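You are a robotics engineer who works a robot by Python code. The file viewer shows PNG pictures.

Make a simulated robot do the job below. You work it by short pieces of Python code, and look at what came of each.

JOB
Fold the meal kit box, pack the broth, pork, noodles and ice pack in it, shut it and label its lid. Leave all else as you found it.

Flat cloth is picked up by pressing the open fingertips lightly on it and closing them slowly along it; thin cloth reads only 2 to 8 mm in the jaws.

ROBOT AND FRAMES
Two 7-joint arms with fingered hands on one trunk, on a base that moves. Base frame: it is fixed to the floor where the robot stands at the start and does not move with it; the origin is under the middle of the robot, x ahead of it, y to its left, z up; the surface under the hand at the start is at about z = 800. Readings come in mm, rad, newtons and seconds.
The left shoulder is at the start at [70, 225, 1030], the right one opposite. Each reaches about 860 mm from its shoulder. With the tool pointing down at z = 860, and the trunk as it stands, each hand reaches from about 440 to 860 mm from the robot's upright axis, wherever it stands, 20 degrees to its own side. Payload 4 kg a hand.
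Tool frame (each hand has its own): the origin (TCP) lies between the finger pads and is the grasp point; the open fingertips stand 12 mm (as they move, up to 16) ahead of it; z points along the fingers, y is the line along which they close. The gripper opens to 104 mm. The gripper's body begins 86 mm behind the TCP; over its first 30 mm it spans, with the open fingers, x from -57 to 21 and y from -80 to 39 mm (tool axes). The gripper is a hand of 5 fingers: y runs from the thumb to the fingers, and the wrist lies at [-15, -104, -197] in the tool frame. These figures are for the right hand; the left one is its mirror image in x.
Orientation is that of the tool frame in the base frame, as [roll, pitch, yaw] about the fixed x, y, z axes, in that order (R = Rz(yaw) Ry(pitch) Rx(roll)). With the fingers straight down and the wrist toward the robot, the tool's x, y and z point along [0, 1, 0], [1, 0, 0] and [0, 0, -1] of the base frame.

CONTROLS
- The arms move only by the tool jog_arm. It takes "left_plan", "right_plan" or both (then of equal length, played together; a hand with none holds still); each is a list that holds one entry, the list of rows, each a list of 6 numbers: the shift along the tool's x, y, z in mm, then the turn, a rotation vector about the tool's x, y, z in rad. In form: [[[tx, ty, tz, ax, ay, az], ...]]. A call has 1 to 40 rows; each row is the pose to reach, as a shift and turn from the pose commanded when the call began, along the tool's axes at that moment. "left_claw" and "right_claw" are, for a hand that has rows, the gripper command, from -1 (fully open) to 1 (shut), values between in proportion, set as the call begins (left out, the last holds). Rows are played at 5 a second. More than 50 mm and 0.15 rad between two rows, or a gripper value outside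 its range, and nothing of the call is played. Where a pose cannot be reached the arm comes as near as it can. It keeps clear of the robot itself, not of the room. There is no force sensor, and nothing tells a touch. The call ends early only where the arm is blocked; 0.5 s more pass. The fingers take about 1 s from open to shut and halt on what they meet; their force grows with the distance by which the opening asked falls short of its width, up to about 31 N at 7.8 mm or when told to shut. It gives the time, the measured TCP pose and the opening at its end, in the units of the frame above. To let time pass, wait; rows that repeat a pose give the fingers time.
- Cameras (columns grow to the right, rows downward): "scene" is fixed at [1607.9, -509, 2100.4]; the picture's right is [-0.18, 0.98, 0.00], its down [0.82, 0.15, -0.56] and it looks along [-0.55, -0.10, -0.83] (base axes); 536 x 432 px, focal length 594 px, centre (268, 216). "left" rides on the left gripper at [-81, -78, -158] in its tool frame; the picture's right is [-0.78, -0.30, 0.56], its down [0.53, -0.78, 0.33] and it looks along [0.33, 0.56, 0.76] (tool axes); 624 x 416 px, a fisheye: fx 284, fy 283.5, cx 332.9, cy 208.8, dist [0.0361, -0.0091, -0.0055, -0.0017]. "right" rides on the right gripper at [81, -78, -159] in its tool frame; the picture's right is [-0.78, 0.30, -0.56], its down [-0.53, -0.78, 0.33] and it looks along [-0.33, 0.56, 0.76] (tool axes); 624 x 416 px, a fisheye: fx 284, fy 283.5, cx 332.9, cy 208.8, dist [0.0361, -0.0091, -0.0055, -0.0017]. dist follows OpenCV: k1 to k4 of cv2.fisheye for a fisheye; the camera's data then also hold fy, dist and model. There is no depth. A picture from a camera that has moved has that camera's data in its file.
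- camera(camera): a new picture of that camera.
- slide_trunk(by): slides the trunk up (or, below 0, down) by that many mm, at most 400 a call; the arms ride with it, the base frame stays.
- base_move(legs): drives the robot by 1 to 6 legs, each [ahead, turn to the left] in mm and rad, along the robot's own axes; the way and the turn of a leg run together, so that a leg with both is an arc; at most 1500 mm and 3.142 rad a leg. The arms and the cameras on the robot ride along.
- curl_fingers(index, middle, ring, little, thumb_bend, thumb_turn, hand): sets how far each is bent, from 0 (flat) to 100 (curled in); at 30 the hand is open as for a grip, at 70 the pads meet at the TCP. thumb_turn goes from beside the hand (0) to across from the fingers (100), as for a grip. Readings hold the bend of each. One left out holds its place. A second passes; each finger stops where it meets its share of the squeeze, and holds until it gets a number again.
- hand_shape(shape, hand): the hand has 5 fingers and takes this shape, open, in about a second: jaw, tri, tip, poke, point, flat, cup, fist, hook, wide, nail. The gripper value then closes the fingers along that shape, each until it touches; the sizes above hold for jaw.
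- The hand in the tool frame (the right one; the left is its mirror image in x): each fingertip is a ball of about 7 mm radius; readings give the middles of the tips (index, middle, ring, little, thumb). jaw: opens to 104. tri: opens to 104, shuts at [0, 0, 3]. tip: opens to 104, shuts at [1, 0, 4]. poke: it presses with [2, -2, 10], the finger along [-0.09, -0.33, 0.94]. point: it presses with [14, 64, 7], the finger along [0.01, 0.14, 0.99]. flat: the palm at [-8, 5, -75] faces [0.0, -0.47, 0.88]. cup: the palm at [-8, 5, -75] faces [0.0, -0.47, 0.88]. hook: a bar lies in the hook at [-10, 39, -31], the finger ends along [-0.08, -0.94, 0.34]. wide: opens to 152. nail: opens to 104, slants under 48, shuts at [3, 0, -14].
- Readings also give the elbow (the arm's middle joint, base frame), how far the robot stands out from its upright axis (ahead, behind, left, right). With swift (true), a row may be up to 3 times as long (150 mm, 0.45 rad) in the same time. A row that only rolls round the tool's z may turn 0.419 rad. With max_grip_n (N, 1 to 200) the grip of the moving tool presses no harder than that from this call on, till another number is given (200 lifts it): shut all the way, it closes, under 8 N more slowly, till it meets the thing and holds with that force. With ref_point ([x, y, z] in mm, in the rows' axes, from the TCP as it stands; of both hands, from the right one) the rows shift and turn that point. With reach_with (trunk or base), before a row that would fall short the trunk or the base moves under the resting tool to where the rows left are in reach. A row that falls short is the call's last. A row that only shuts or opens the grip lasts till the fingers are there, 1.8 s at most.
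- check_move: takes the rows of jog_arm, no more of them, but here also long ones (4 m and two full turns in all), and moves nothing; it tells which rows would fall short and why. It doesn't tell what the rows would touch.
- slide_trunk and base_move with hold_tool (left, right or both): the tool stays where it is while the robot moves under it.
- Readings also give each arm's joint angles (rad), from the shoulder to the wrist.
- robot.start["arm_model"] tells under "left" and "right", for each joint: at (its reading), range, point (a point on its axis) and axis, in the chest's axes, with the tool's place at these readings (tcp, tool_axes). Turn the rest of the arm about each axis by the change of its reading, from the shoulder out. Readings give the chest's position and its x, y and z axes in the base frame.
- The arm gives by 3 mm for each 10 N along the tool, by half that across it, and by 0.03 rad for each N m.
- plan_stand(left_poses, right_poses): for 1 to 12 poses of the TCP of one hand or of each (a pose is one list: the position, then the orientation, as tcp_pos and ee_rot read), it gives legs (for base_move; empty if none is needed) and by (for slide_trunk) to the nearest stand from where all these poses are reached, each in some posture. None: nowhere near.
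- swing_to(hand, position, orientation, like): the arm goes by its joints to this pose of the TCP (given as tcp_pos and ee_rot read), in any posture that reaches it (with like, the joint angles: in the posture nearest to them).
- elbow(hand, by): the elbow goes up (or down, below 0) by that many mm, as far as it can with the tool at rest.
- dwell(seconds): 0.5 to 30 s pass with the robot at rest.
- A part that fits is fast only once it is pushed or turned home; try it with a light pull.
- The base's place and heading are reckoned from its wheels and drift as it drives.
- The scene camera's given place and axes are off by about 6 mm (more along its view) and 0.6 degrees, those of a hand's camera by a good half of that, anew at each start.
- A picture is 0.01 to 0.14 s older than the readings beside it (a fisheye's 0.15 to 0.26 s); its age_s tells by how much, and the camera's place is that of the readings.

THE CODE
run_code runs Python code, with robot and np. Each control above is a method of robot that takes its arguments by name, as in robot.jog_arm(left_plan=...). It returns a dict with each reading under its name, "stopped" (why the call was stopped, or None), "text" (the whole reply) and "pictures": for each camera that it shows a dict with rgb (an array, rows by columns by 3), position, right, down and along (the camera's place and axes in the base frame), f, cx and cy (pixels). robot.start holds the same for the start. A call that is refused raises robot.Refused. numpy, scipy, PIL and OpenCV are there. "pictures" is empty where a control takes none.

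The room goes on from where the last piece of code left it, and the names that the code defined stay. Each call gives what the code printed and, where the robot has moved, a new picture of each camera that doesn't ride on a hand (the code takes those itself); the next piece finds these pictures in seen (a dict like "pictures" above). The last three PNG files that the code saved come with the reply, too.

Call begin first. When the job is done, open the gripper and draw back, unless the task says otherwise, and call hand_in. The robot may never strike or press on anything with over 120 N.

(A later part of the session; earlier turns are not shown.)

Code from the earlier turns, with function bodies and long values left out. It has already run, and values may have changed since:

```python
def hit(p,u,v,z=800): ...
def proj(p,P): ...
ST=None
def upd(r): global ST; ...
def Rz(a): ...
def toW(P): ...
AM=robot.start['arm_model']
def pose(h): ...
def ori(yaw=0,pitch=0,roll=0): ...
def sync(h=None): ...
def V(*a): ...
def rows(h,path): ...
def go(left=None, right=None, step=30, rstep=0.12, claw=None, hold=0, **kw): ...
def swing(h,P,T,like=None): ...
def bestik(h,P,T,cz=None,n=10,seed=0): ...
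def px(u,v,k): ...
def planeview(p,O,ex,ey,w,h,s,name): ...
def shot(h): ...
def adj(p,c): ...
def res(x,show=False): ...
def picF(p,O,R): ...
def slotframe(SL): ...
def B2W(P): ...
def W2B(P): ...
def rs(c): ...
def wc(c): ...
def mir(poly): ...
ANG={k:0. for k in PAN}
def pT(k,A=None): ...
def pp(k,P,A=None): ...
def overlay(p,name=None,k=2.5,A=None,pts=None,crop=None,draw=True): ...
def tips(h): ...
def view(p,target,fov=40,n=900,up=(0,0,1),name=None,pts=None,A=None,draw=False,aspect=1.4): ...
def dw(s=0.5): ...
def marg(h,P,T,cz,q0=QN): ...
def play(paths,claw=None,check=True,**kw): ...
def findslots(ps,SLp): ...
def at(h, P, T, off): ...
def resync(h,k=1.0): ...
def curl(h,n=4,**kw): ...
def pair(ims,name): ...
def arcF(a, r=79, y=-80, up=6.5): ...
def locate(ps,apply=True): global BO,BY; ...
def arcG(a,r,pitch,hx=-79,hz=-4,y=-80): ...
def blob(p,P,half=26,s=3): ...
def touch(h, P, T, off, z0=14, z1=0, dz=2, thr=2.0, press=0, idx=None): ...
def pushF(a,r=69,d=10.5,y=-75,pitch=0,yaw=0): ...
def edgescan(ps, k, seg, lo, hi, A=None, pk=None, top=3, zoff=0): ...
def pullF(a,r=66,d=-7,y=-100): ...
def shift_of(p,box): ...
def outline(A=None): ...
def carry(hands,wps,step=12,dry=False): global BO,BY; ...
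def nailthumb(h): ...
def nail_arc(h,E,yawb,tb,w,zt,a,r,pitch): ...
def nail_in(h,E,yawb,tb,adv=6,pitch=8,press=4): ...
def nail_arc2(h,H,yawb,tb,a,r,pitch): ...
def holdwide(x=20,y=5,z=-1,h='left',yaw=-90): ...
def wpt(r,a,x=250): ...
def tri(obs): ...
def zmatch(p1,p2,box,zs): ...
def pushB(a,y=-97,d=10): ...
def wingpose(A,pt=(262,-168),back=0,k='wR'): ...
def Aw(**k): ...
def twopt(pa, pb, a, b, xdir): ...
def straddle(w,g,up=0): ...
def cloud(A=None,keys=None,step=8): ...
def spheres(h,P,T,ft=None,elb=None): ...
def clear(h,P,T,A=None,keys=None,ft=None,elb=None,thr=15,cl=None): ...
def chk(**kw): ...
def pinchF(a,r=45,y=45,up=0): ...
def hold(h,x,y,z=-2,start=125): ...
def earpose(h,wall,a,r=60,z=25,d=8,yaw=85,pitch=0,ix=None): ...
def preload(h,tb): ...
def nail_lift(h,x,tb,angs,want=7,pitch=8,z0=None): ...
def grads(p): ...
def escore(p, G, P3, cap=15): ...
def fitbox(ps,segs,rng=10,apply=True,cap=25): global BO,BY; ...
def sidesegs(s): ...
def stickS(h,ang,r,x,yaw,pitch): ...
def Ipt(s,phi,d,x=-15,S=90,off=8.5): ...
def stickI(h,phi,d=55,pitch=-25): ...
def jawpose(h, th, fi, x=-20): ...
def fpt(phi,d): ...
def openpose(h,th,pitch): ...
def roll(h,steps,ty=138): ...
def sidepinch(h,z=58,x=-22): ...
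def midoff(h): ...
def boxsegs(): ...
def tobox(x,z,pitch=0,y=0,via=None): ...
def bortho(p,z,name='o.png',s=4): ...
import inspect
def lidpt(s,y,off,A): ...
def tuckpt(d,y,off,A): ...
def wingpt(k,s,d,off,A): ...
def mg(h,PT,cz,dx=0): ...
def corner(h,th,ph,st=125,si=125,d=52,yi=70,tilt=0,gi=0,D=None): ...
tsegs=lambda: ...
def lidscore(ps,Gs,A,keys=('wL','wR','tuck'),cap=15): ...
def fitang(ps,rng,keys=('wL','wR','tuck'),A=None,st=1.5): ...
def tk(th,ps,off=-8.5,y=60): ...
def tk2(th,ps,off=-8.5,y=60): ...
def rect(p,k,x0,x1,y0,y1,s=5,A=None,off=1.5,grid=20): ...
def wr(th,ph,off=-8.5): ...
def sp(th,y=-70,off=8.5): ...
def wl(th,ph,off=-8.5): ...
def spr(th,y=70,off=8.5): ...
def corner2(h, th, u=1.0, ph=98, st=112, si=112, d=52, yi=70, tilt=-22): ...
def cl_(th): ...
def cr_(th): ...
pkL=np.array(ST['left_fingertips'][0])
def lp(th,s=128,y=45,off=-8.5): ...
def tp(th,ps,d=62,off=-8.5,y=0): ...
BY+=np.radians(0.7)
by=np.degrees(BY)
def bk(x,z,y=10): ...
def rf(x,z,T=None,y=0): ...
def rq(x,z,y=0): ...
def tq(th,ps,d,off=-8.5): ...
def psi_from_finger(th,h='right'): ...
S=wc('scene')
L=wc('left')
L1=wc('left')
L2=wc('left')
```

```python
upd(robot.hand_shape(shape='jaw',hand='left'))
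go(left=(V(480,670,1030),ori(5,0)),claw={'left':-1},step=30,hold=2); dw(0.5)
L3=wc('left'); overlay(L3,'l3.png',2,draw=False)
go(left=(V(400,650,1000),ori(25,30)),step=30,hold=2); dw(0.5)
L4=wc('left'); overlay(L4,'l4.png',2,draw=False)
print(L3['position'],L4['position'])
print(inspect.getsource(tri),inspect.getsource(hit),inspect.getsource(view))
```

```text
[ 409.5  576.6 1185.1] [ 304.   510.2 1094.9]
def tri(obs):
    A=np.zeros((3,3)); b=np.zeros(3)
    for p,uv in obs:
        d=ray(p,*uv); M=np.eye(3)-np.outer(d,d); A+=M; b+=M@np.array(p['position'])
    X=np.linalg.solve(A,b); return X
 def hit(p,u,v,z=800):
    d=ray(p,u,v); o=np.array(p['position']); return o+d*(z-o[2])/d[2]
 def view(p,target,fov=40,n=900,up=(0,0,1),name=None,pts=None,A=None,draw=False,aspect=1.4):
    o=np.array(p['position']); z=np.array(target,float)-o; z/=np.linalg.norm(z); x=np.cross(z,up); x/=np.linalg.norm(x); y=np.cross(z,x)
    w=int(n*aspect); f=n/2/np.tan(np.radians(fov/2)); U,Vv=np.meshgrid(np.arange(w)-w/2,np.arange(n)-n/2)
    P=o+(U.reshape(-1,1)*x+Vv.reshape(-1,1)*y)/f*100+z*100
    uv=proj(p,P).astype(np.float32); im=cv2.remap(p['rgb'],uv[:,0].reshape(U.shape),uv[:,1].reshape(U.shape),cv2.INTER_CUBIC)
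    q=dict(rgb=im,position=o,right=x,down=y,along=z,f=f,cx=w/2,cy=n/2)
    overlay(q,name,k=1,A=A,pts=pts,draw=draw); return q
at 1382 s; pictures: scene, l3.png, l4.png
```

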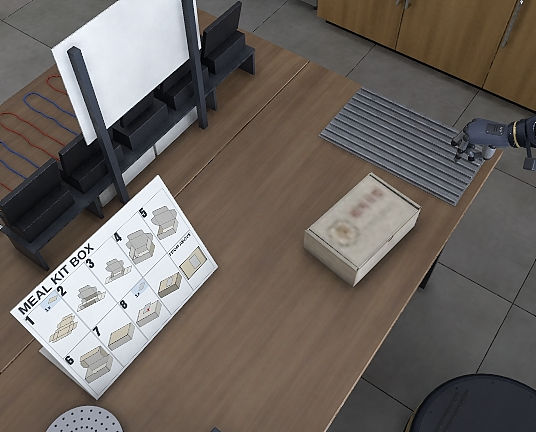

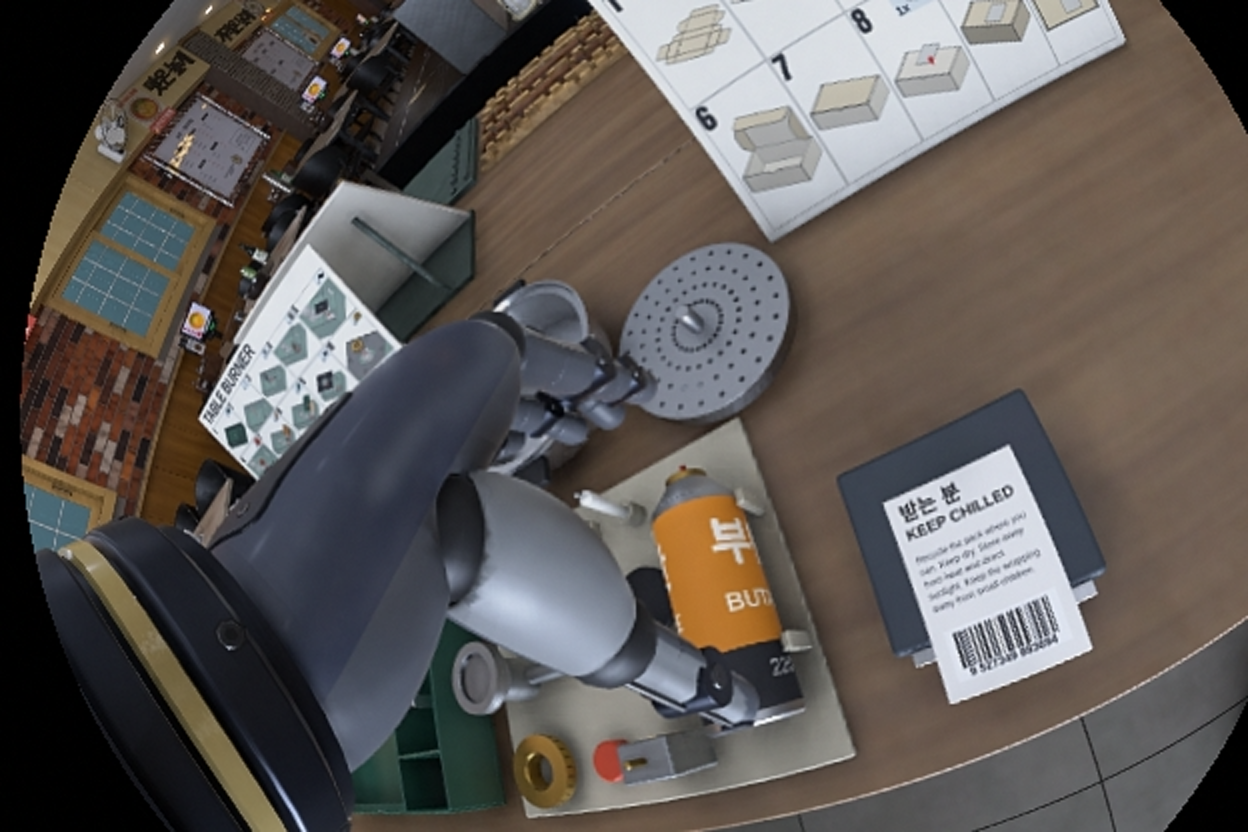

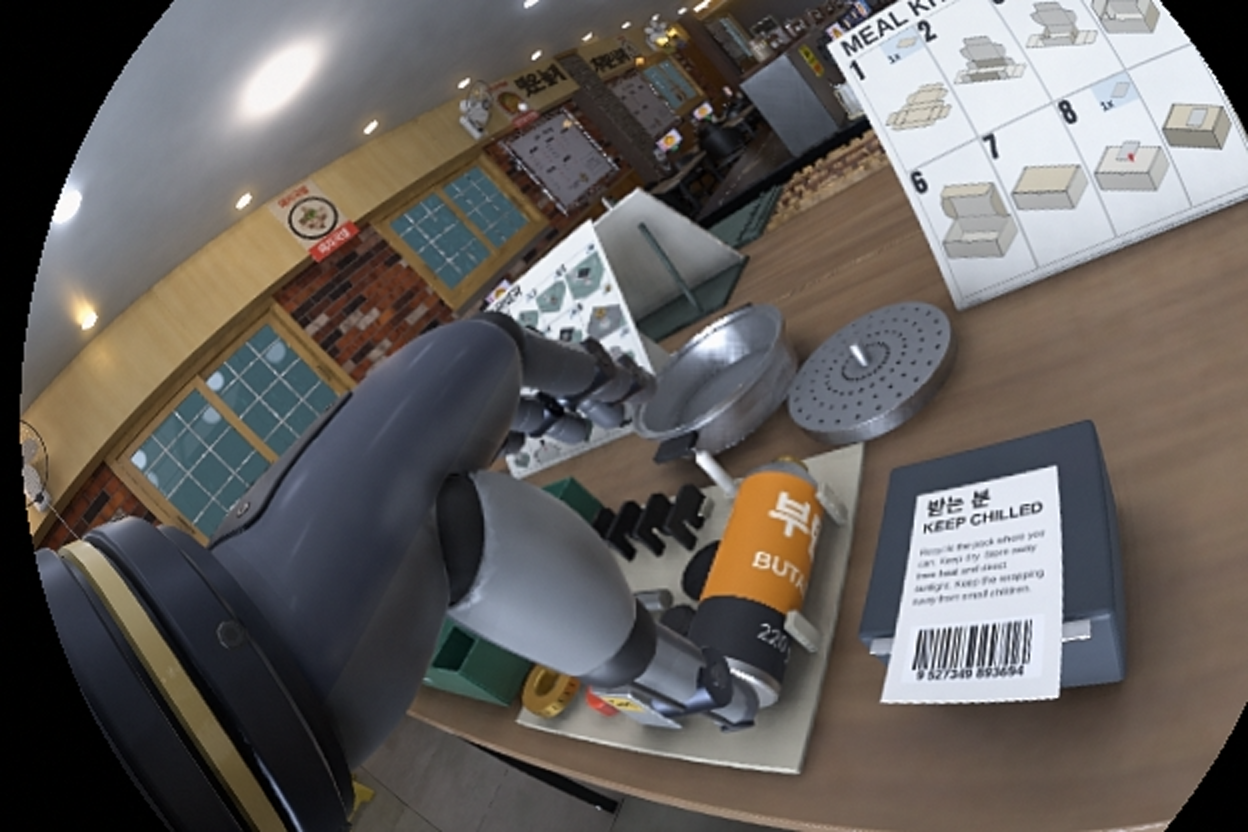

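```python
c3={'RL':(884,501),'RR':(1010,445),'FR':(1092,650),'FL':(951,703),'dRL':(837,477),'dRR':(1021,389),'dFR':(1105,568),'dFL':(895,657),'barR':(1097,594),'barL':(917,667)}
c4={'RL':(917,495),'RR':(1057,465),'FR':(1059,698),'FL':(881,702),'dRL':(892,468),'dRR':(1091,420),'dFR':(1114,616),'dFL':(861,637),'barR':(1090,636),'barL':(871,654)}
LB={}
for k in c3:
    a=(np.array(c3[k])+.5)/2-.5; b=(np.array(c4[k])+.5)/2-.5
    X=tri([(L3,a),(L4,b)]); LB[k]=X; print(k,X.round(1),(proj(L3,[X])[0]-a).round(1),(proj(L4,[X])[0]-b).round(1))
print(np.linalg.norm(LB['RL']-LB['RR']),np.linalg.norm(LB['FL']-LB['FR']),np.linalg.norm(LB['RL']-LB['FL']),np.linalg.norm(LB['RR']-LB['FR']))
print(hit(L4,1127/2,681/2,800.5),hit(L2,737/2,656/2,800.5))
go(left=(V(400,560,960),ori(60,60)),step=30,hold=2); dw(0.5)
L5=wc('left'); overlay(L5,'l5.png',2,draw=False,pts=list(LB.values())); print(L5['position'])
```

```text
RL [503.8 621.8 876.9] [-0.5  0.7] [ 0.7 -0.5]
RR [500.1 545.3 877. ] [-0.2  0.2] [ 0.2 -0.2]
FR [385.7 549.1 875.9] [ 0.3 -0.4] [-0.5  0.3]
FL [388.7 625.3 875.7] [-0.2  0.2] [ 0.3 -0.2]
dRL [530.5 641.8 874.8] [-0.1  0.2] [ 0.2 -0.1]
dRR [526.3 524.3 873.6] [-0.2  0.3] [ 0.3 -0.3]
dFR [419.8 527.  869.8] [ 0. -0.] [-0.  0.]
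dFL [422.9 645.3 872.8] [ 0.5 -0.7] [-0.8  0.5]
barR [409.9 536.8 875.8] [ 0.1 -0.1] [-0.2  0.1]
barL [413.1 636.2 874.4] [-0.  0.] [ 0. -0.]
76.6031781861177 76.184777307813 115.12482237676568 114.4077913292178
[418.1 526.2 800.5] [419.4 531.1 800.5]
[386.9 367.2 970.7]
at 1384 s; pictures: scene, l5.png
```

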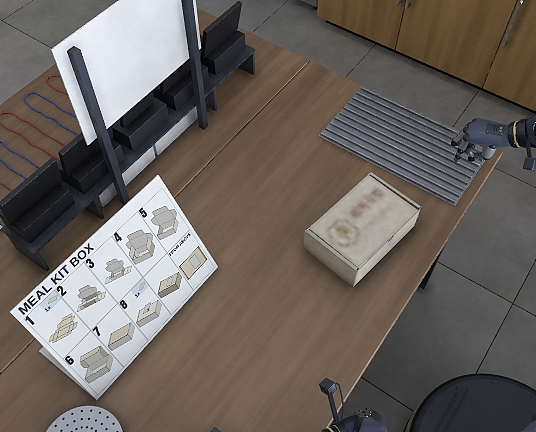

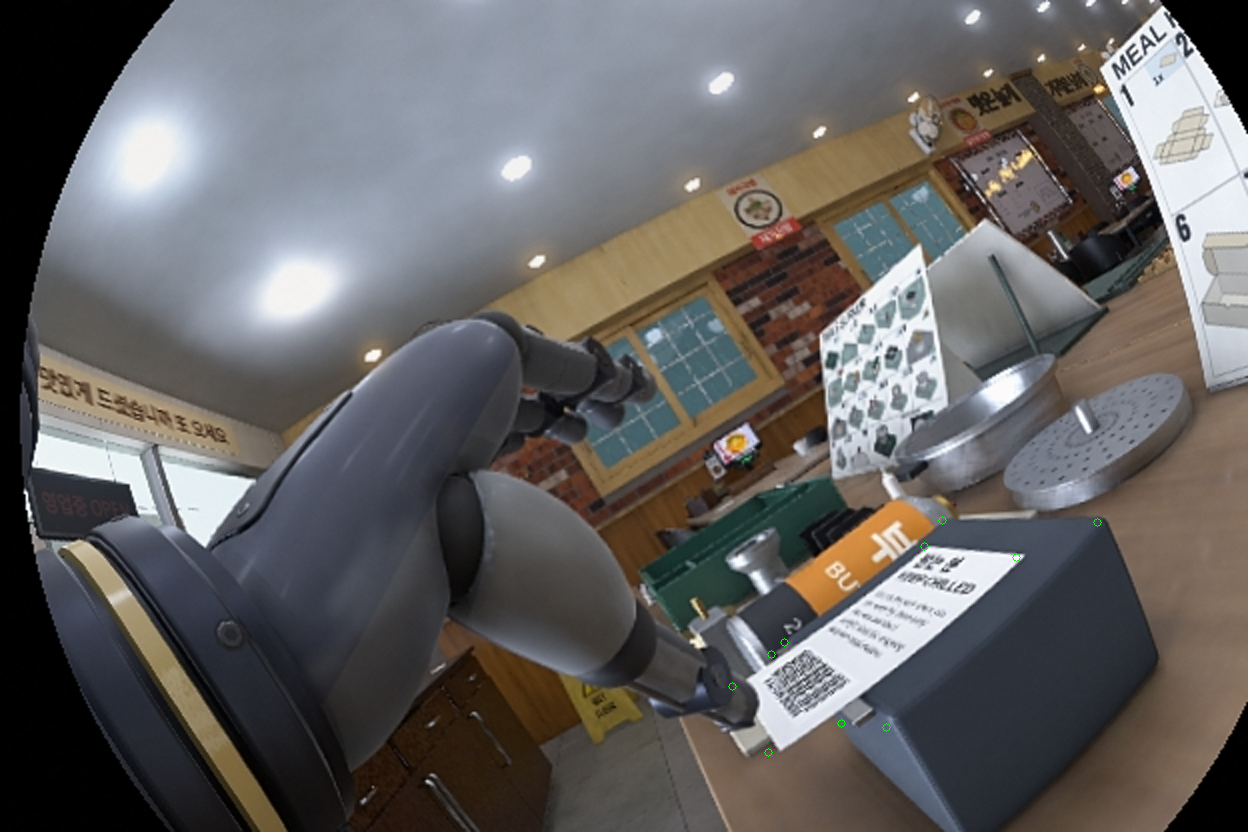

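```python
c5={'RL':(922,546),'RR':(1024,554),'FR':(781,749)}
for k in c5:
    ob=[(p,(np.array(c[k])+.5)/2-.5) for p,c in ((L3,c3),(L4,c4),(L5,c5))]
    print(k,tri(ob).round(1),tri([ob[0],ob[2]]).round(1),tri([ob[1],ob[2]]).round(1))
print(ST['left_joint angles'],AM['left']['range'])
for cz in (1220,1120,1020):
    print(cz,'pick',[(y,mg('left',(V(398,587,877),ori(y,90)),cz)) for y in (-20,0,15,30,45)])
    print(cz,'place',[(y,p,mg('left',(B2W([-35,-19,150]),ori(y-6,p)),cz)) for y in (-20,0,15,30) for p in (50,)])
for y in (0,15,30): print(chk(left=(V(398,587,877),ori(y,90))))
```

```text
RL [503.1 621.6 877.9] [503.3 621.  878.4] [503.  622.3 877.6]
RR [501.8 545.  875.7] [501.8 544.4 876.1] [503.4 545.9 874.7]
FR [387.3 549.2 874.2] [387.6 549.3 874.5] [388.4 549.5 873.5]
[1.405, 1.218, -2.292, 1.901, -0.262, -1.918, 2.367] [[-1.15192, 2.96706], [-0.40143, 2.56563], [-2.56563, 2.56563], [0.03491, 2.51327], [-2.86234, 2.86234], [-2.00713, 2.00713], [-3.00197, 3.00197]]
1220 pick [(-20, -1.0), (0, -1.0), (15, -1.0), (30, 0.18), (45, 0.28)]
1220 place [(-20, 50, 0.72), (0, 50, 0.52), (15, 50, 0.34), (30, 50, 0.14)]
1120 pick [(-20, -1.0), (0, -1.0), (15, 0.03), (30, 0.27), (45, 0.21)]
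1120 place [(-20, 50, 0.6), (0, 50, 0.5), (15, 50, 0.25), (30, 50, 0.02)]
1020 pick [(-20, -1.0), (0, 0.02), (15, 0.1), (30, 0.34), (45, 0.21)]
1020 place [(-20, 50, 0.53), (0, 50, 0.36), (15, 50, 0.09), (30, 50, 0.03)]
left hand would fall short: row 1 (row 1: joint 7 at its end (1 is at the shoulder); short by 24.0 mm and 0.314 rad; another posture of the arm reaches the last pose; with reach_with the robot looks for a place from which the rows are in reach)
left hand would fall short: row 1 (row 1: joint 7 at its end (1 is at the shoulder); short by 10.0 mm and 0.105 rad; another posture of the arm reaches the last pose; with reach_with the robot looks for a place from which the rows are in reach)
every row is in reach
at 1384 s; pictures: scene
```

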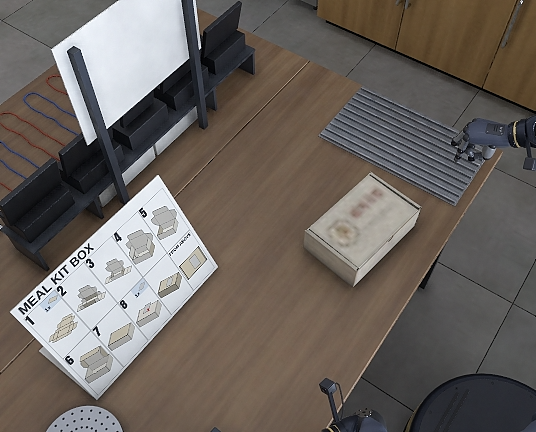

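```python
ax=toW([*ST['robot x, y, heading'][:2],0]); ax[2]=0; print(ax)
def mgr(h,PT,cz,rot=0,fw=0):
    Ri=Rz(-np.radians(rot)); P=ax+Ri@(PT[0]-ax)-V(fw,0,0); best=(-1,None)
    m,q,pts=marg(h,P,Ri@PT[1],cz); return round(float(m),2),np.round(q,1).tolist(),(Rz(np.radians(rot))@(pts[3]+V(fw,0,0)-ax)+ax).round().tolist()
for cz in (1220,1120):
  for rot in (15,25,35,50):
    print(cz,rot,[(y,mgr('left',(V(398,587,877),ori(y,90)),cz,rot)[0]) for y in (-15,0,15)],mgr('left',(V(398,587,877),ori(0,90)),cz,rot)[1:])
```

```text
[-68.9  -3.1   0. ]
1220 15 [(-15, -1.0), (0, -1.0), (15, -1.0)] ([0.9, 1.0, -1.9, 1.1, -1.5, -1.6, 3.0], [13.0, 530.0, 1087.0])
1220 25 [(-15, -1.0), (0, -1.0), (15, -1.0)] ([0.9, 0.8, -1.8, 1.0, -1.7, -1.4, 3.0], [-35.0, 521.0, 1071.0])
1220 35 [(-15, -1.0), (0, -1.0), (15, -1.0)] ([0.8, 0.2, 0.2, 0.1, -0.7, 1.5, 0.6], [30.0, 414.0, 1010.0])
1220 50 [(-15, -1.0), (0, -1.0), (15, -1.0)] ([0.9, -0.1, -0.1, 0.1, -0.5, 1.4, 0.6], [-7.0, 385.0, 1024.0])
1120 15 [(-15, -1.0), (0, -1.0), (15, 0.07)] ([1.1, 1.1, -2.1, 1.3, -1.5, -1.6, 3.0], [2.0, 552.0, 1046.0])
1120 25 [(-15, 0.51), (0, 0.6), (15, 0.03)] ([0.4, 0.2, 0.4, 0.9, -0.8, 1.2, 1.0], [10.0, 365.0, 838.0])
1120 35 [(-15, -1.0), (0, 0.57), (15, -1.0)] ([0.6, 0.2, 0.1, 0.7, -0.6, 1.2, 0.9], [-5.0, 389.0, 868.0])
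1120 50 [(-15, -1.0), (0, -1.0), (15, 0.25)] ([1.0, -0.1, -0.2, 0.1, -0.4, 1.4, 0.7], [7.0, 400.0, 957.0])
at 1384 s; pictures: none, as the robot has not moved
```

```python
qD=[0.4,0.2,0.4,1.2,-0.8,1.2,1.0]; qU=[1.4,1.2,-2.2,1.8,-0.5,-1.7,2.3]
def mgr(h,PT,cz,rot=0,fw=0,q0=qU):
    Ri=Rz(-np.radians(rot)); P=ax+Ri@(PT[0]-ax)-V(fw,0,0)
    m,q,pts=marg(h,P,Ri@PT[1],cz,q0); return round(float(m),2),np.round(q,1).tolist(),(Rz(np.radians(rot))@(pts[3]+V(fw,0,0)-ax)+ax).round().tolist()
for nm,q0 in (('down',qD),('up',qU)):
  for cz in (1220,1120):
    for rot,fw in ((0,0),(0,80),(25,0),(25,80)):
        print(nm,cz,rot,fw,'pick',[(y,mgr('left',(V(398,587,877),ori(y,90)),cz,rot,fw,q0)[0]) for y in (-15,0,15,30)],mgr('left',(V(398,587,877),ori(0,90)),cz,rot,fw,q0)[1:])
    for rot,fw in ((0,0),(-25,0)):
        print(nm,cz,rot,fw,'place',[(y,mgr('left',(B2W([-38,-19,128]),ori(y-6,64)),cz,rot,fw,q0)[0]) for y in (-15,0,15,30)],mgr('left',(B2W([-38,-19,128]),ori(-6,64)),cz,rot,fw,q0)[1:])
```

```text
down 1220 0 0 pick [(-15, -1.0), (0, 0.56), (15, 0.66), (30, 0.5)] ([0.1, 0.5, 0.8, 0.7, -0.5, 1.4, 0.8], [53.0, 381.0, 933.0])
down 1220 0 80 pick [(-15, 0.23), (0, 0.55), (15, 0.6), (30, 0.45)] ([-0.1, 0.4, 0.8, 0.9, -0.4, 1.5, 0.9], [66.0, 365.0, 921.0])
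down 1220 25 0 pick [(-15, -1.0), (0, -1.0), (15, 0.51), (30, 0.4)] ([0.7, 0.3, 0.4, 0.1, -0.7, 1.6, 0.6], [56.0, 426.0, 1002.0])
down 1220 25 80 pick [(-15, 0.32), (0, 0.64), (15, 0.5), (30, 0.38)] ([0.3, 0.2, 0.3, 0.8, -0.6, 1.4, 0.8], [30.0, 387.0, 917.0])
down 1220 0 0 place [(-15, 0.05), (0, 0.25), (15, 0.18), (30, 0.05)] ([0.2, -0.2, -0.8, 1.5, 1.4, 0.7, -1.6], [69.0, 160.0, 903.0])
down 1220 -25 0 place [(-15, 0.08), (0, 0.33), (15, 0.34), (30, 0.25)] ([-0.1, -0.1, -0.3, 1.8, 1.4, 0.6, -1.6], [63.0, 152.0, 891.0])
down 1120 0 0 pick [(-15, 0.64), (0, 0.77), (15, 0.6), (30, 0.44)] ([-0.0, 0.4, 0.8, 1.2, -0.5, 1.1, 1.1], [13.0, 358.0, 818.0])
down 1120 0 80 pick [(-15, 0.61), (0, 0.72), (15, 0.55), (30, 0.4)] ([-0.2, 0.3, 1.0, 1.3, -0.5, 1.2, 1.1], [35.0, 343.0, 815.0])
down 1120 25 0 pick [(-15, 0.51), (0, 0.64), (15, 0.51), (30, 0.38)] ([0.4, 0.2, 0.3, 0.9, -0.7, 1.1, 1.0], [0.0, 374.0, 838.0])
down 1120 25 80 pick [(-15, 0.72), (0, 0.63), (15, 0.5), (30, 0.37)] ([0.1, 0.2, 0.4, 1.3, -0.6, 1.0, 1.0], [-2.0, 369.0, 806.0])
down 1120 0 0 place [(-15, -1.0), (0, 0.34), (15, 0.23), (30, 0.06)] ([0.4, -0.1, -1.0, 1.7, -1.2, -0.9, 1.2], [135.0, 188.0, 819.0])
down 1120 -25 0 place [(-15, 0.36), (0, 0.44), (15, 0.41), (30, 0.25)] ([0.1, 0.1, -0.5, 2.1, -1.3, -0.9, 1.1], [138.0, 177.0, 793.0])
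up 1220 0 0 pick [(-15, -1.0), (0, -1.0), (15, -1.0), (30, 0.18)] ([0.3, 1.2, -1.4, 1.2, -1.5, -1.7, 3.0], [48.0, 527.0, 1094.0])
up 1220 0 80 pick [(-15, -1.0), (0, -1.0), (15, -1.0), (30, 0.19)] ([0.2, 1.3, -1.5, 1.3, -1.5, -1.9, 3.0], [108.0, 534.0, 1106.0])
up 1220 25 0 pick [(-15, -1.0), (0, -1.0), (15, -1.0), (30, 0.12)] ([1.0, 0.8, -2.0, 1.0, -1.5, -1.5, 3.0], [-15.0, 517.0, 1072.0])
up 1220 25 80 pick [(-15, -1.0), (0, -1.0), (15, 0.02), (30, 0.3)] ([1.0, 0.9, -2.2, 1.1, -1.5, -1.7, 3.0], [42.0, 563.0, 1090.0])
up 1220 0 0 place [(-15, 0.66), (0, 0.5), (15, 0.3), (30, 0.09)] ([0.7, 0.1, -1.5, 1.5, -1.1, -1.3, 1.7], [217.0, 238.0, 968.0])
up 1220 -25 0 place [(-15, 0.61), (0, 0.53), (15, 0.51), (30, 0.38)] ([0.4, 0.5, -1.2, 1.8, -1.2, -1.5, 1.6], [275.0, 247.0, 955.0])
up 1120 0 0 pick [(-15, -1.0), (0, -1.0), (15, 0.04), (30, 0.27)] ([0.1, 1.4, -1.1, 1.4, -1.6, -1.6, 3.0], [21.0, 545.0, 1043.0])
up 1120 0 80 pick [(-15, -1.0), (0, -1.0), (15, 0.02), (30, 0.08)] ([-0.1, 1.5, -1.2, 1.5, -1.6, -1.8, 3.0], [89.0, 551.0, 1072.0])
up 1120 25 0 pick [(-15, -1.0), (0, -1.0), (15, 0.03), (30, 0.39)] ([1.1, 0.9, -2.0, 1.3, -1.6, -1.4, 3.0], [-35.0, 541.0, 1019.0])
up 1120 25 80 pick [(-15, -1.0), (0, -1.0), (15, 0.17), (30, 0.5)] ([1.2, 1.1, -2.1, 1.4, -1.6, -1.5, 3.0], [-2.0, 588.0, 1043.0])
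up 1120 0 0 place [(-15, 0.7), (0, 0.53), (15, 0.32), (30, 0.1)] ([0.8, 0.1, -1.4, 1.7, -0.9, -1.4, 1.5], [249.0, 245.0, 900.0])
up 1120 -25 0 place [(-15, 0.36), (0, 0.44), (15, 0.54), (30, 0.36)] ([0.6, 0.5, -1.1, 2.1, -1.0, -1.5, 1.4], [307.0, 244.0, 879.0])
at 1384 s; pictures: none, as the robot has not moved
```

```python
go(left=[(V(400,560,1000),ori(20,30)),(V(560,450,1010),ori(-15,15)),(V(660,440,985),ori(-15,25))],step=30,hold=1); dw(0.5)
L6=wc('left'); print(L6['position'])
view(L6,V(830,320,850),fov=48,name='v1.png')
go(right=(V(470,-170,1010),ori(5,5)),left=[(V(560,400,1010),ori(-15,15)),(V(500,120,990),ori(-50,5))],step=30,hold=1); dw(0.5)
R=wc('right');L=wc('left')
ANG.update(F=90,lid=91.5)
tops=[('F',(-163,-120),(-163,-15)),('F',(-163,15),(-163,120)),('F',(-80,-120),(-80,0)),('F',(-80,0),(-80,120)),('B',(163,-120),(163,0)),('B',(163,0),(163,120)),('SL',(-80,212),(80,212)),('SR',(-80,-212),(80,-212))]
for ps in ([R],[L]): fitbox(ps,tops,rng=5,apply=False)
bortho(R,82.5,'oR.png',s=3.5); bortho(L,82.5,'oL.png',s=3.5)
```

```text
left err [-0.4 -2.6  2.3] 0.003
[ 506.1  390.4 1094.1]
fit [ 1.5 -1.5  0.6] score 14.2
fit [1.  1.5 0.8] score 15.9
at 1393 s; pictures: scene, v1.png, oR.png, oL.png
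```

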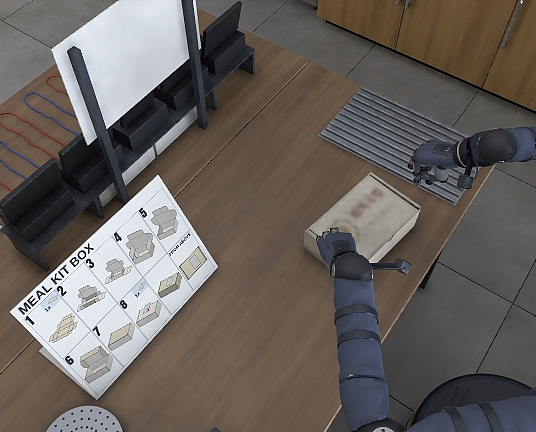

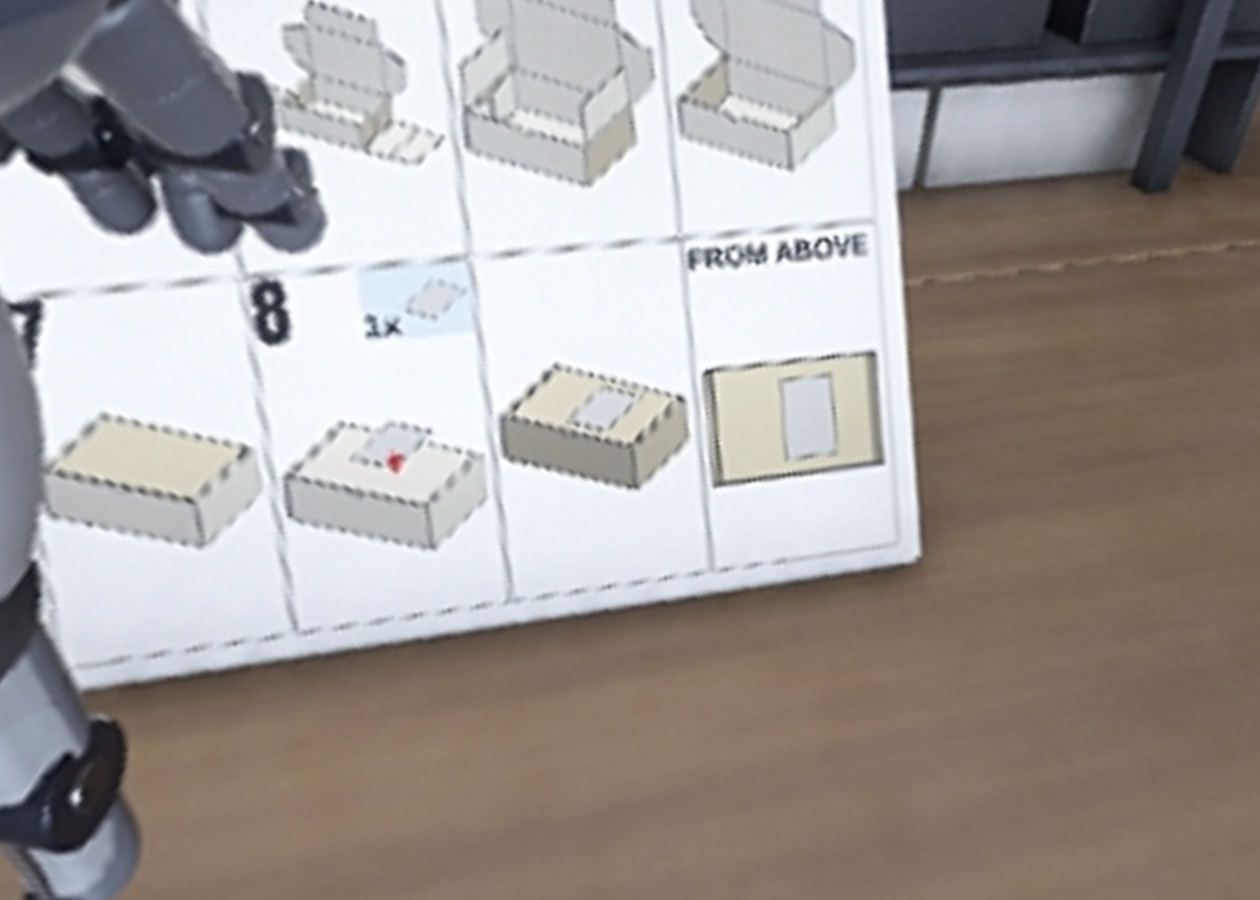

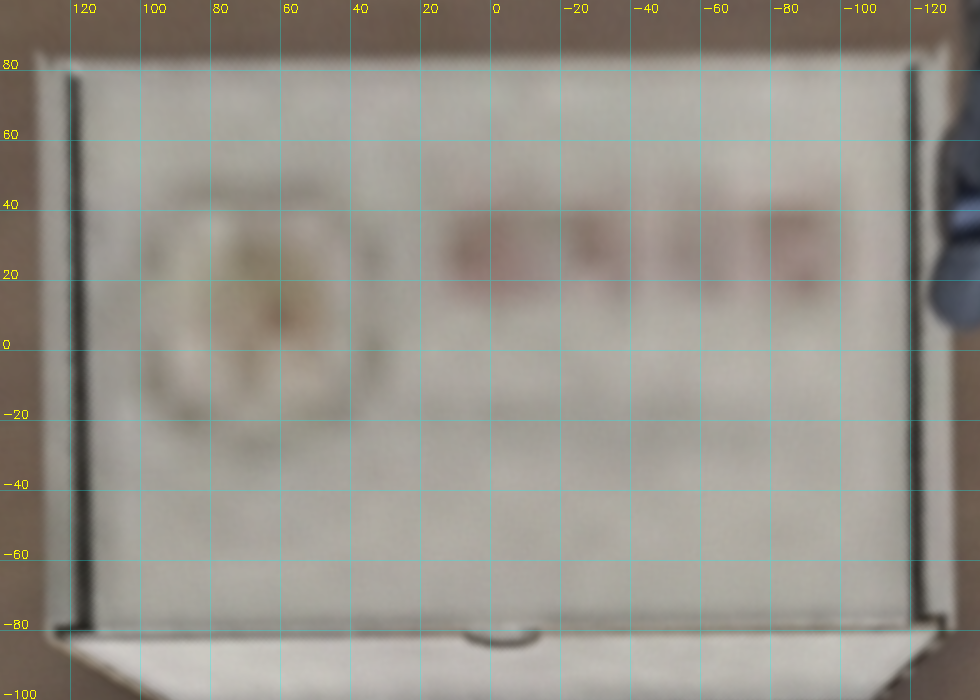

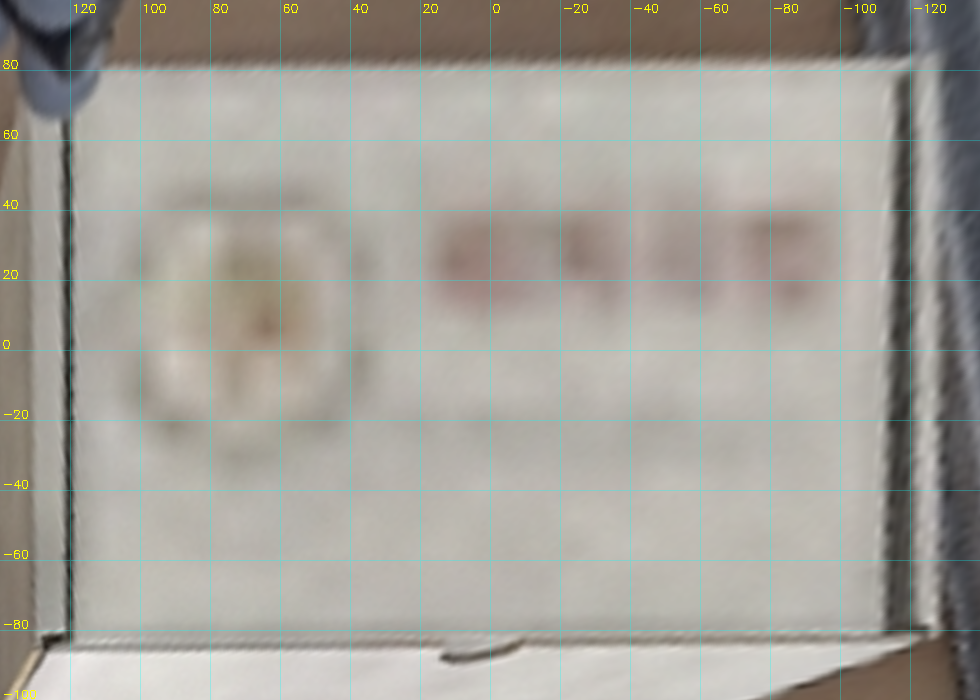

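```python
BO=B2W([1.2,0,0]); BY+=np.radians(0.7); by=np.degrees(BY); print(BO,by)
go(left=[(V(480,300,1040),ori(-20,15)),(V(380,560,1090),ori(15,40))],right=(V(450,-330,1020),ori(15,19)),step=35)
upd(robot.hand_shape(shape='tip',hand='left'))
upd(robot.slide_trunk(by=-50)); sync(); print(ST['chest position'],ST['left_joint angles'],pose('left')[0])
Tk=ori(-1.8,90); Pp=V(360,587,1040)
m,q,pts=marg('left',Pp,Tk,ST['chest position'][2],qD); print(m,q.round(2),pts[3])
swing('left',Pp,Tk,like=q)
go(left=(Pp,Tk),claw={'left':0.3},hold=5); print(ST['left_fingertips'],ST['left_grip_width'],toW(ST['left_elbow']))
L=wc('left'); overlay(L,'l.png',2,draw=False,pts=[LB[k] for k in ('RL','RR','FL','FR')])
```

```text
[546.9 -87.2 804.8] -7.400000000000001
[1080.6, 92.8, 1176.7] [1.691, 2.061, -1.82, 2.124, 0.281, -0.361, 1.218] [ 379.8  559.8 1039.8]
0.8045765753328862 [-0.1  0.4  0.9  1.6 -0.6  0.9  1.4] [-27.2 369.  880.8]
Traceback (most recent call last):
  File "code205", line 7, in <module>
    swing('left',Pp,Tk,like=q)
    ~~~~~^^^^^^^^^^^^^^^^^^^^^
  File "code9", line 57, in swing
    r=upd(robot.swing_to(**a)); CMD[h]=(np.array(P,float),T)
          ~~~~~~~~~~~~~~^^^^^
Refused: it found no way there; nothing moved
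at 1399 s; pictures: scene
```

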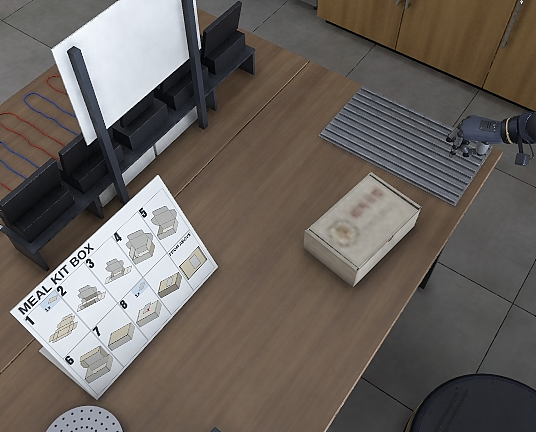

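```python
print(toW(ST['left_elbow']))
go(left=(V(440,560,1040),ori(10,45)),step=25); print(ST['left_joint angles'],toW(ST['left_elbow']))
for i in range(2):
    r=upd(robot.elbow(hand='left',by=-300)); print(r['text'][:120].split('\n')[0],ST['left_joint angles'],toW(ST['left_elbow']),pose('left')[0])
print(chk(left=(V(380,587,1000),Tk)))
```

```text
[-131.6  524.3 1153.9]
[1.927, 1.92, -2.042, 1.953, 0.112, -0.25, 1.328] [ -82.6  542.3 1130. ]
t: 1402.2 [2.939, 2.382, -2.4, 1.955, 0.956, -0.73, -0.077] [-29.1 458.7 944.2] [ 437.8  559.5 1039.7]
t: 1402.7 [2.937, 2.382, -2.4, 1.955, 0.956, -0.728, -0.075] [-29.1 458.7 944.2] [ 438.7  559.7 1039.6]
every row is in reach
at 1403 s; pictures: scene
```

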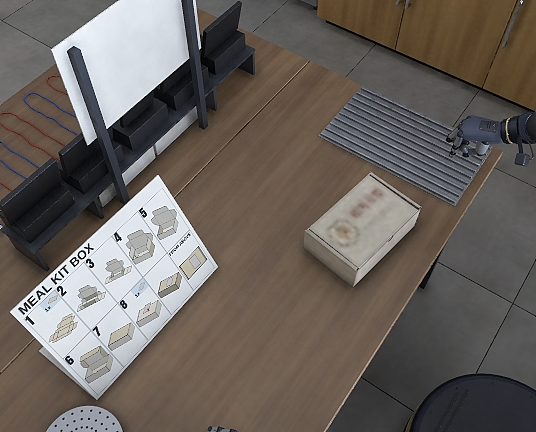

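```python
upd(robot.elbow(hand='left',by=230)); print(ST['left_joint angles'],toW(ST['left_elbow']))
go(left=[(V(500,450,1010),ori(0,35)),(V(540,250,1000),ori(-15,35))],step=30); print(ST['left_joint angles'],toW(ST['left_elbow']))
if ST['left_joint angles'][1]<1.45:
    upd(robot.elbow(hand='left',by=-150)); print(ST['left_joint angles'],toW(ST['left_elbow']))
```

```text
[1.593, 1.88, -1.808, 1.955, -0.274, -0.26, 1.803] [ -77.4  543.7 1167.2]
[1.239, 1.225, -1.426, 2.047, 0.251, -0.59, 1.265] [ 127.4  527.  1135.4]
[0.435, 0.883, -0.353, 2.046, 0.562, -0.815, 0.489] [108.3 472.9 986.6]
at 1410 s; pictures: scene
```

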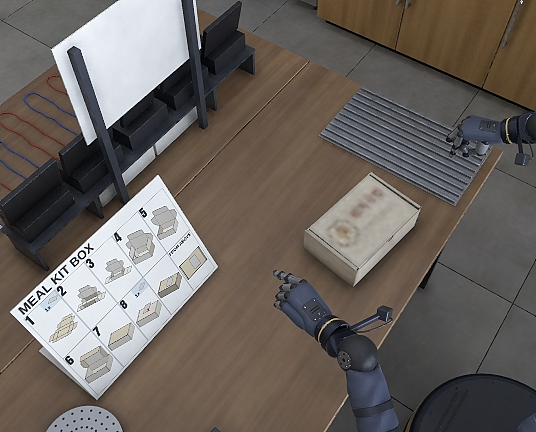

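```python
def jl(): print(np.round(ST['left_joint angles'],2).tolist(),toW(ST['left_elbow']).round())
upd(robot.elbow(hand='left',by=-80)); jl()
go(left=(V(520,350,1000),ori(-5,50)),step=25); jl()
upd(robot.elbow(hand='left',by=-60)); jl()
for P,T in ((V(480,430,1000),ori(-2,65)),(V(440,510,990),ori(-2,80)),(V(390,587,980),Tk)):
    print(chk(left=(P,T))[:150]); go(left=(P,T),step=25); jl()
```

```text
[0.34, 0.49, -0.02, 2.05, 0.6, -1.04, 0.05] [118. 381. 903.]
[0.04, 0.5, 0.25, 2.06, 0.64, -0.64, -0.05] [ 33. 388. 889.]
[0.12, 0.27, 0.38, 2.06, 0.73, -0.8, -0.35] [ 61. 321. 866.]
every row is in reach
[-0.14, 0.44, 0.48, 1.97, 1.45, -0.35, -0.86] [-21. 374. 881.]
every row is in reach
[0.0, 0.22, 0.83, 1.68, 2.12, -0.8, -1.65] [ 15. 311. 856.]
every row is in reach
[0.08, 0.31, 1.03, 1.35, 2.34, -1.13, -1.81] [ 39. 342. 864.]
at 1418 s; pictures: scene
```

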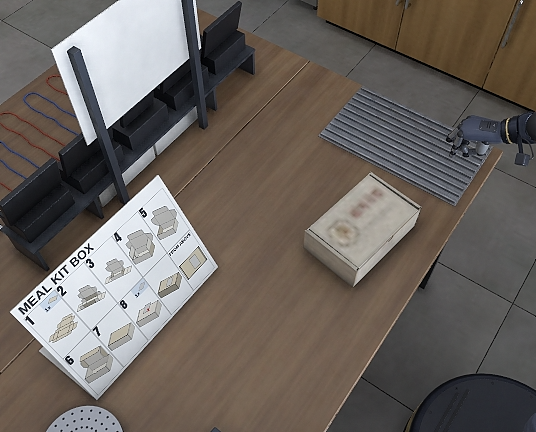

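```python
go(left=[(V(345,587,950),Tk),(V(350,587,876),Tk)],claw={'left':0.3},step=15,hold=4); resync('left',0.8); jl()
print(ST['left_fingertips'],ST['left_grip_width'],tips('left').round(1).tolist())
dw(0.5); L7=wc('left'); overlay(L7,'l.png',2,draw=False,pts=[LB[k] for k in ('RL','RR','FL','FR','barR','dFR')])
view(L7,V(390,587,876),fov=40,name='v1.png',pts=[LB[k] for k in ('RL','RR','FL','FR','barR','dFR')]+list(tips('left')[[0,4]])); print(L7['position'])
```

```text
[0.06, 0.3, 1.1, 1.03, 2.39, -1.42, -2.01] [ 31. 336. 867.]
[[-0.2, 25.3, 4.1], [9.4, -4.4, -47.2], [25.3, -6.4, -54.7], [37.9, -8.2, -60.4], [0.3, -26.5, 2.9]] 35.4 [[353.2, 585.2, 901.7], [302.3, 596.5, 871.8], [295.4, 612.6, 869.8], [290.1, 625.4, 868.0], [352.2, 585.7, 849.9]]
[191.9 505.2 797.8]
at 1421 s; pictures: scene, l.png, v1.png
```

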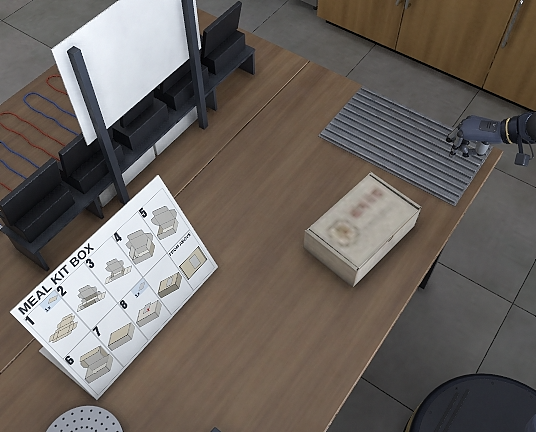

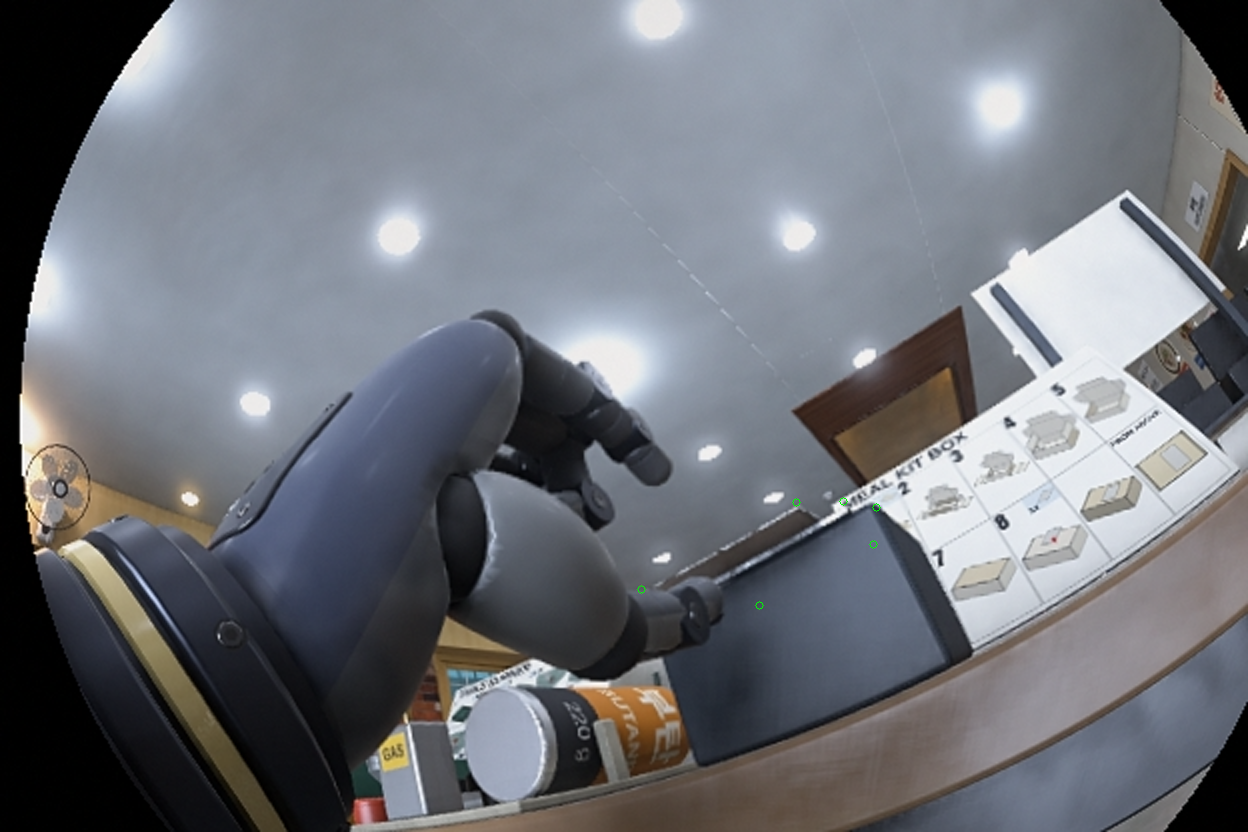

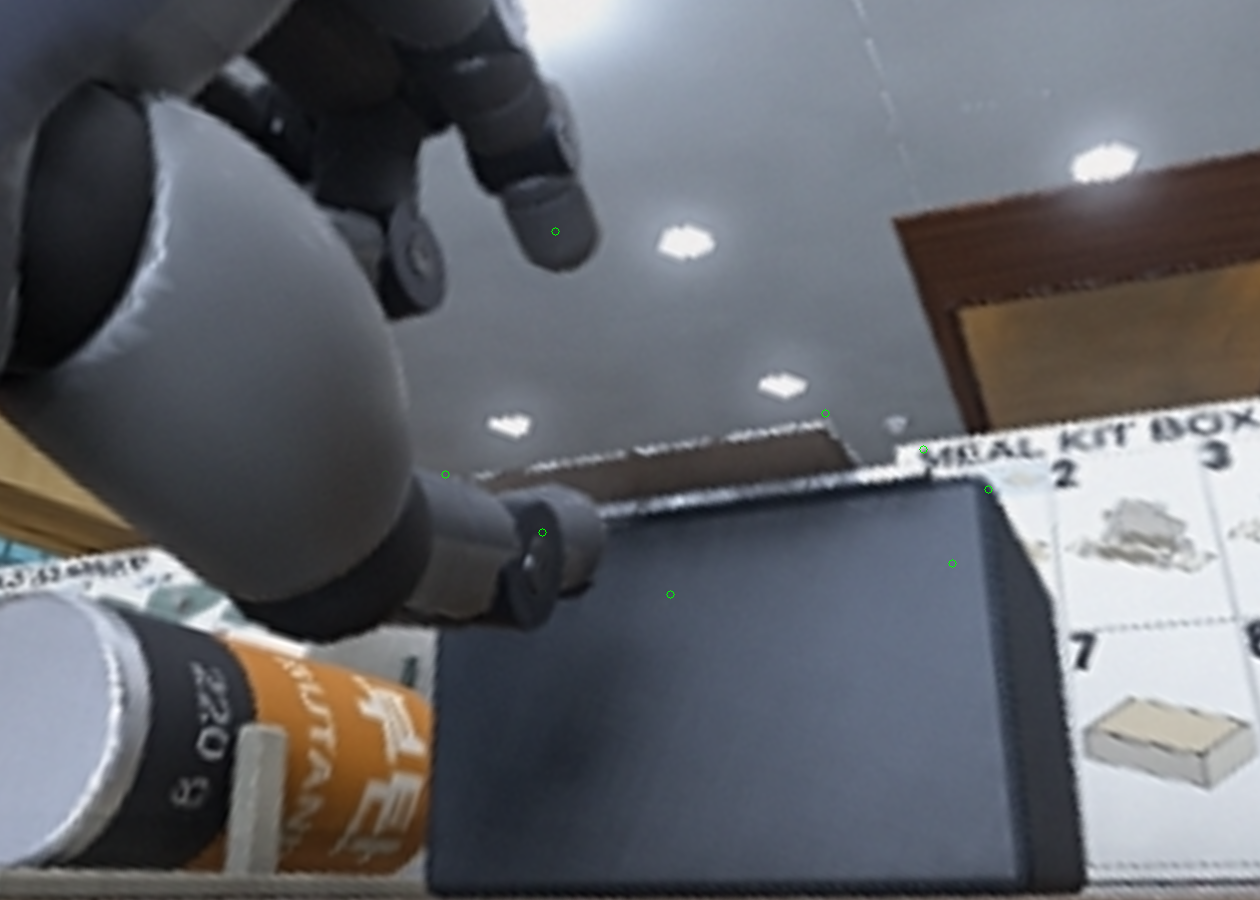

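```python
q=view(L7,V(390,587,876),fov=40)
X=tri([(q,(825,425)),(L3,(np.array(c3['FR'])+.5)/2-.5),(L4,(np.array(c4['FR'])+.5)/2-.5)]); print(X)
tm=lambda: np.array(ST['left_fingertips'])[[0,4]].mean(0)
go(left=at('left',V(380,587.2,874.3),Tk,tm()),claw={'left':0.55},step=8,hold=3); resync('left',0.8)
go(left=at('left',V(398.5,587.2,874.3),Tk,tm()),step=4,hold=3); dw(0.5)
print(tips('left')[[0,4]].round(1).tolist(),ST['left_grip_width'])
L8=wc('left'); view(L8,V(398,587,874),fov=25,name='v1.png',pts=[LB[k]-V(0,0,2) for k in ('FL','FR','barR')]+list(tips('left')[[0,4]]))
```

```text
[386.  549.3 874.2]
[[397.8, 585.4, 892.5], [397.4, 585.5, 855.2]] 22.3
at 1425 s; pictures: scene, v1.png
```

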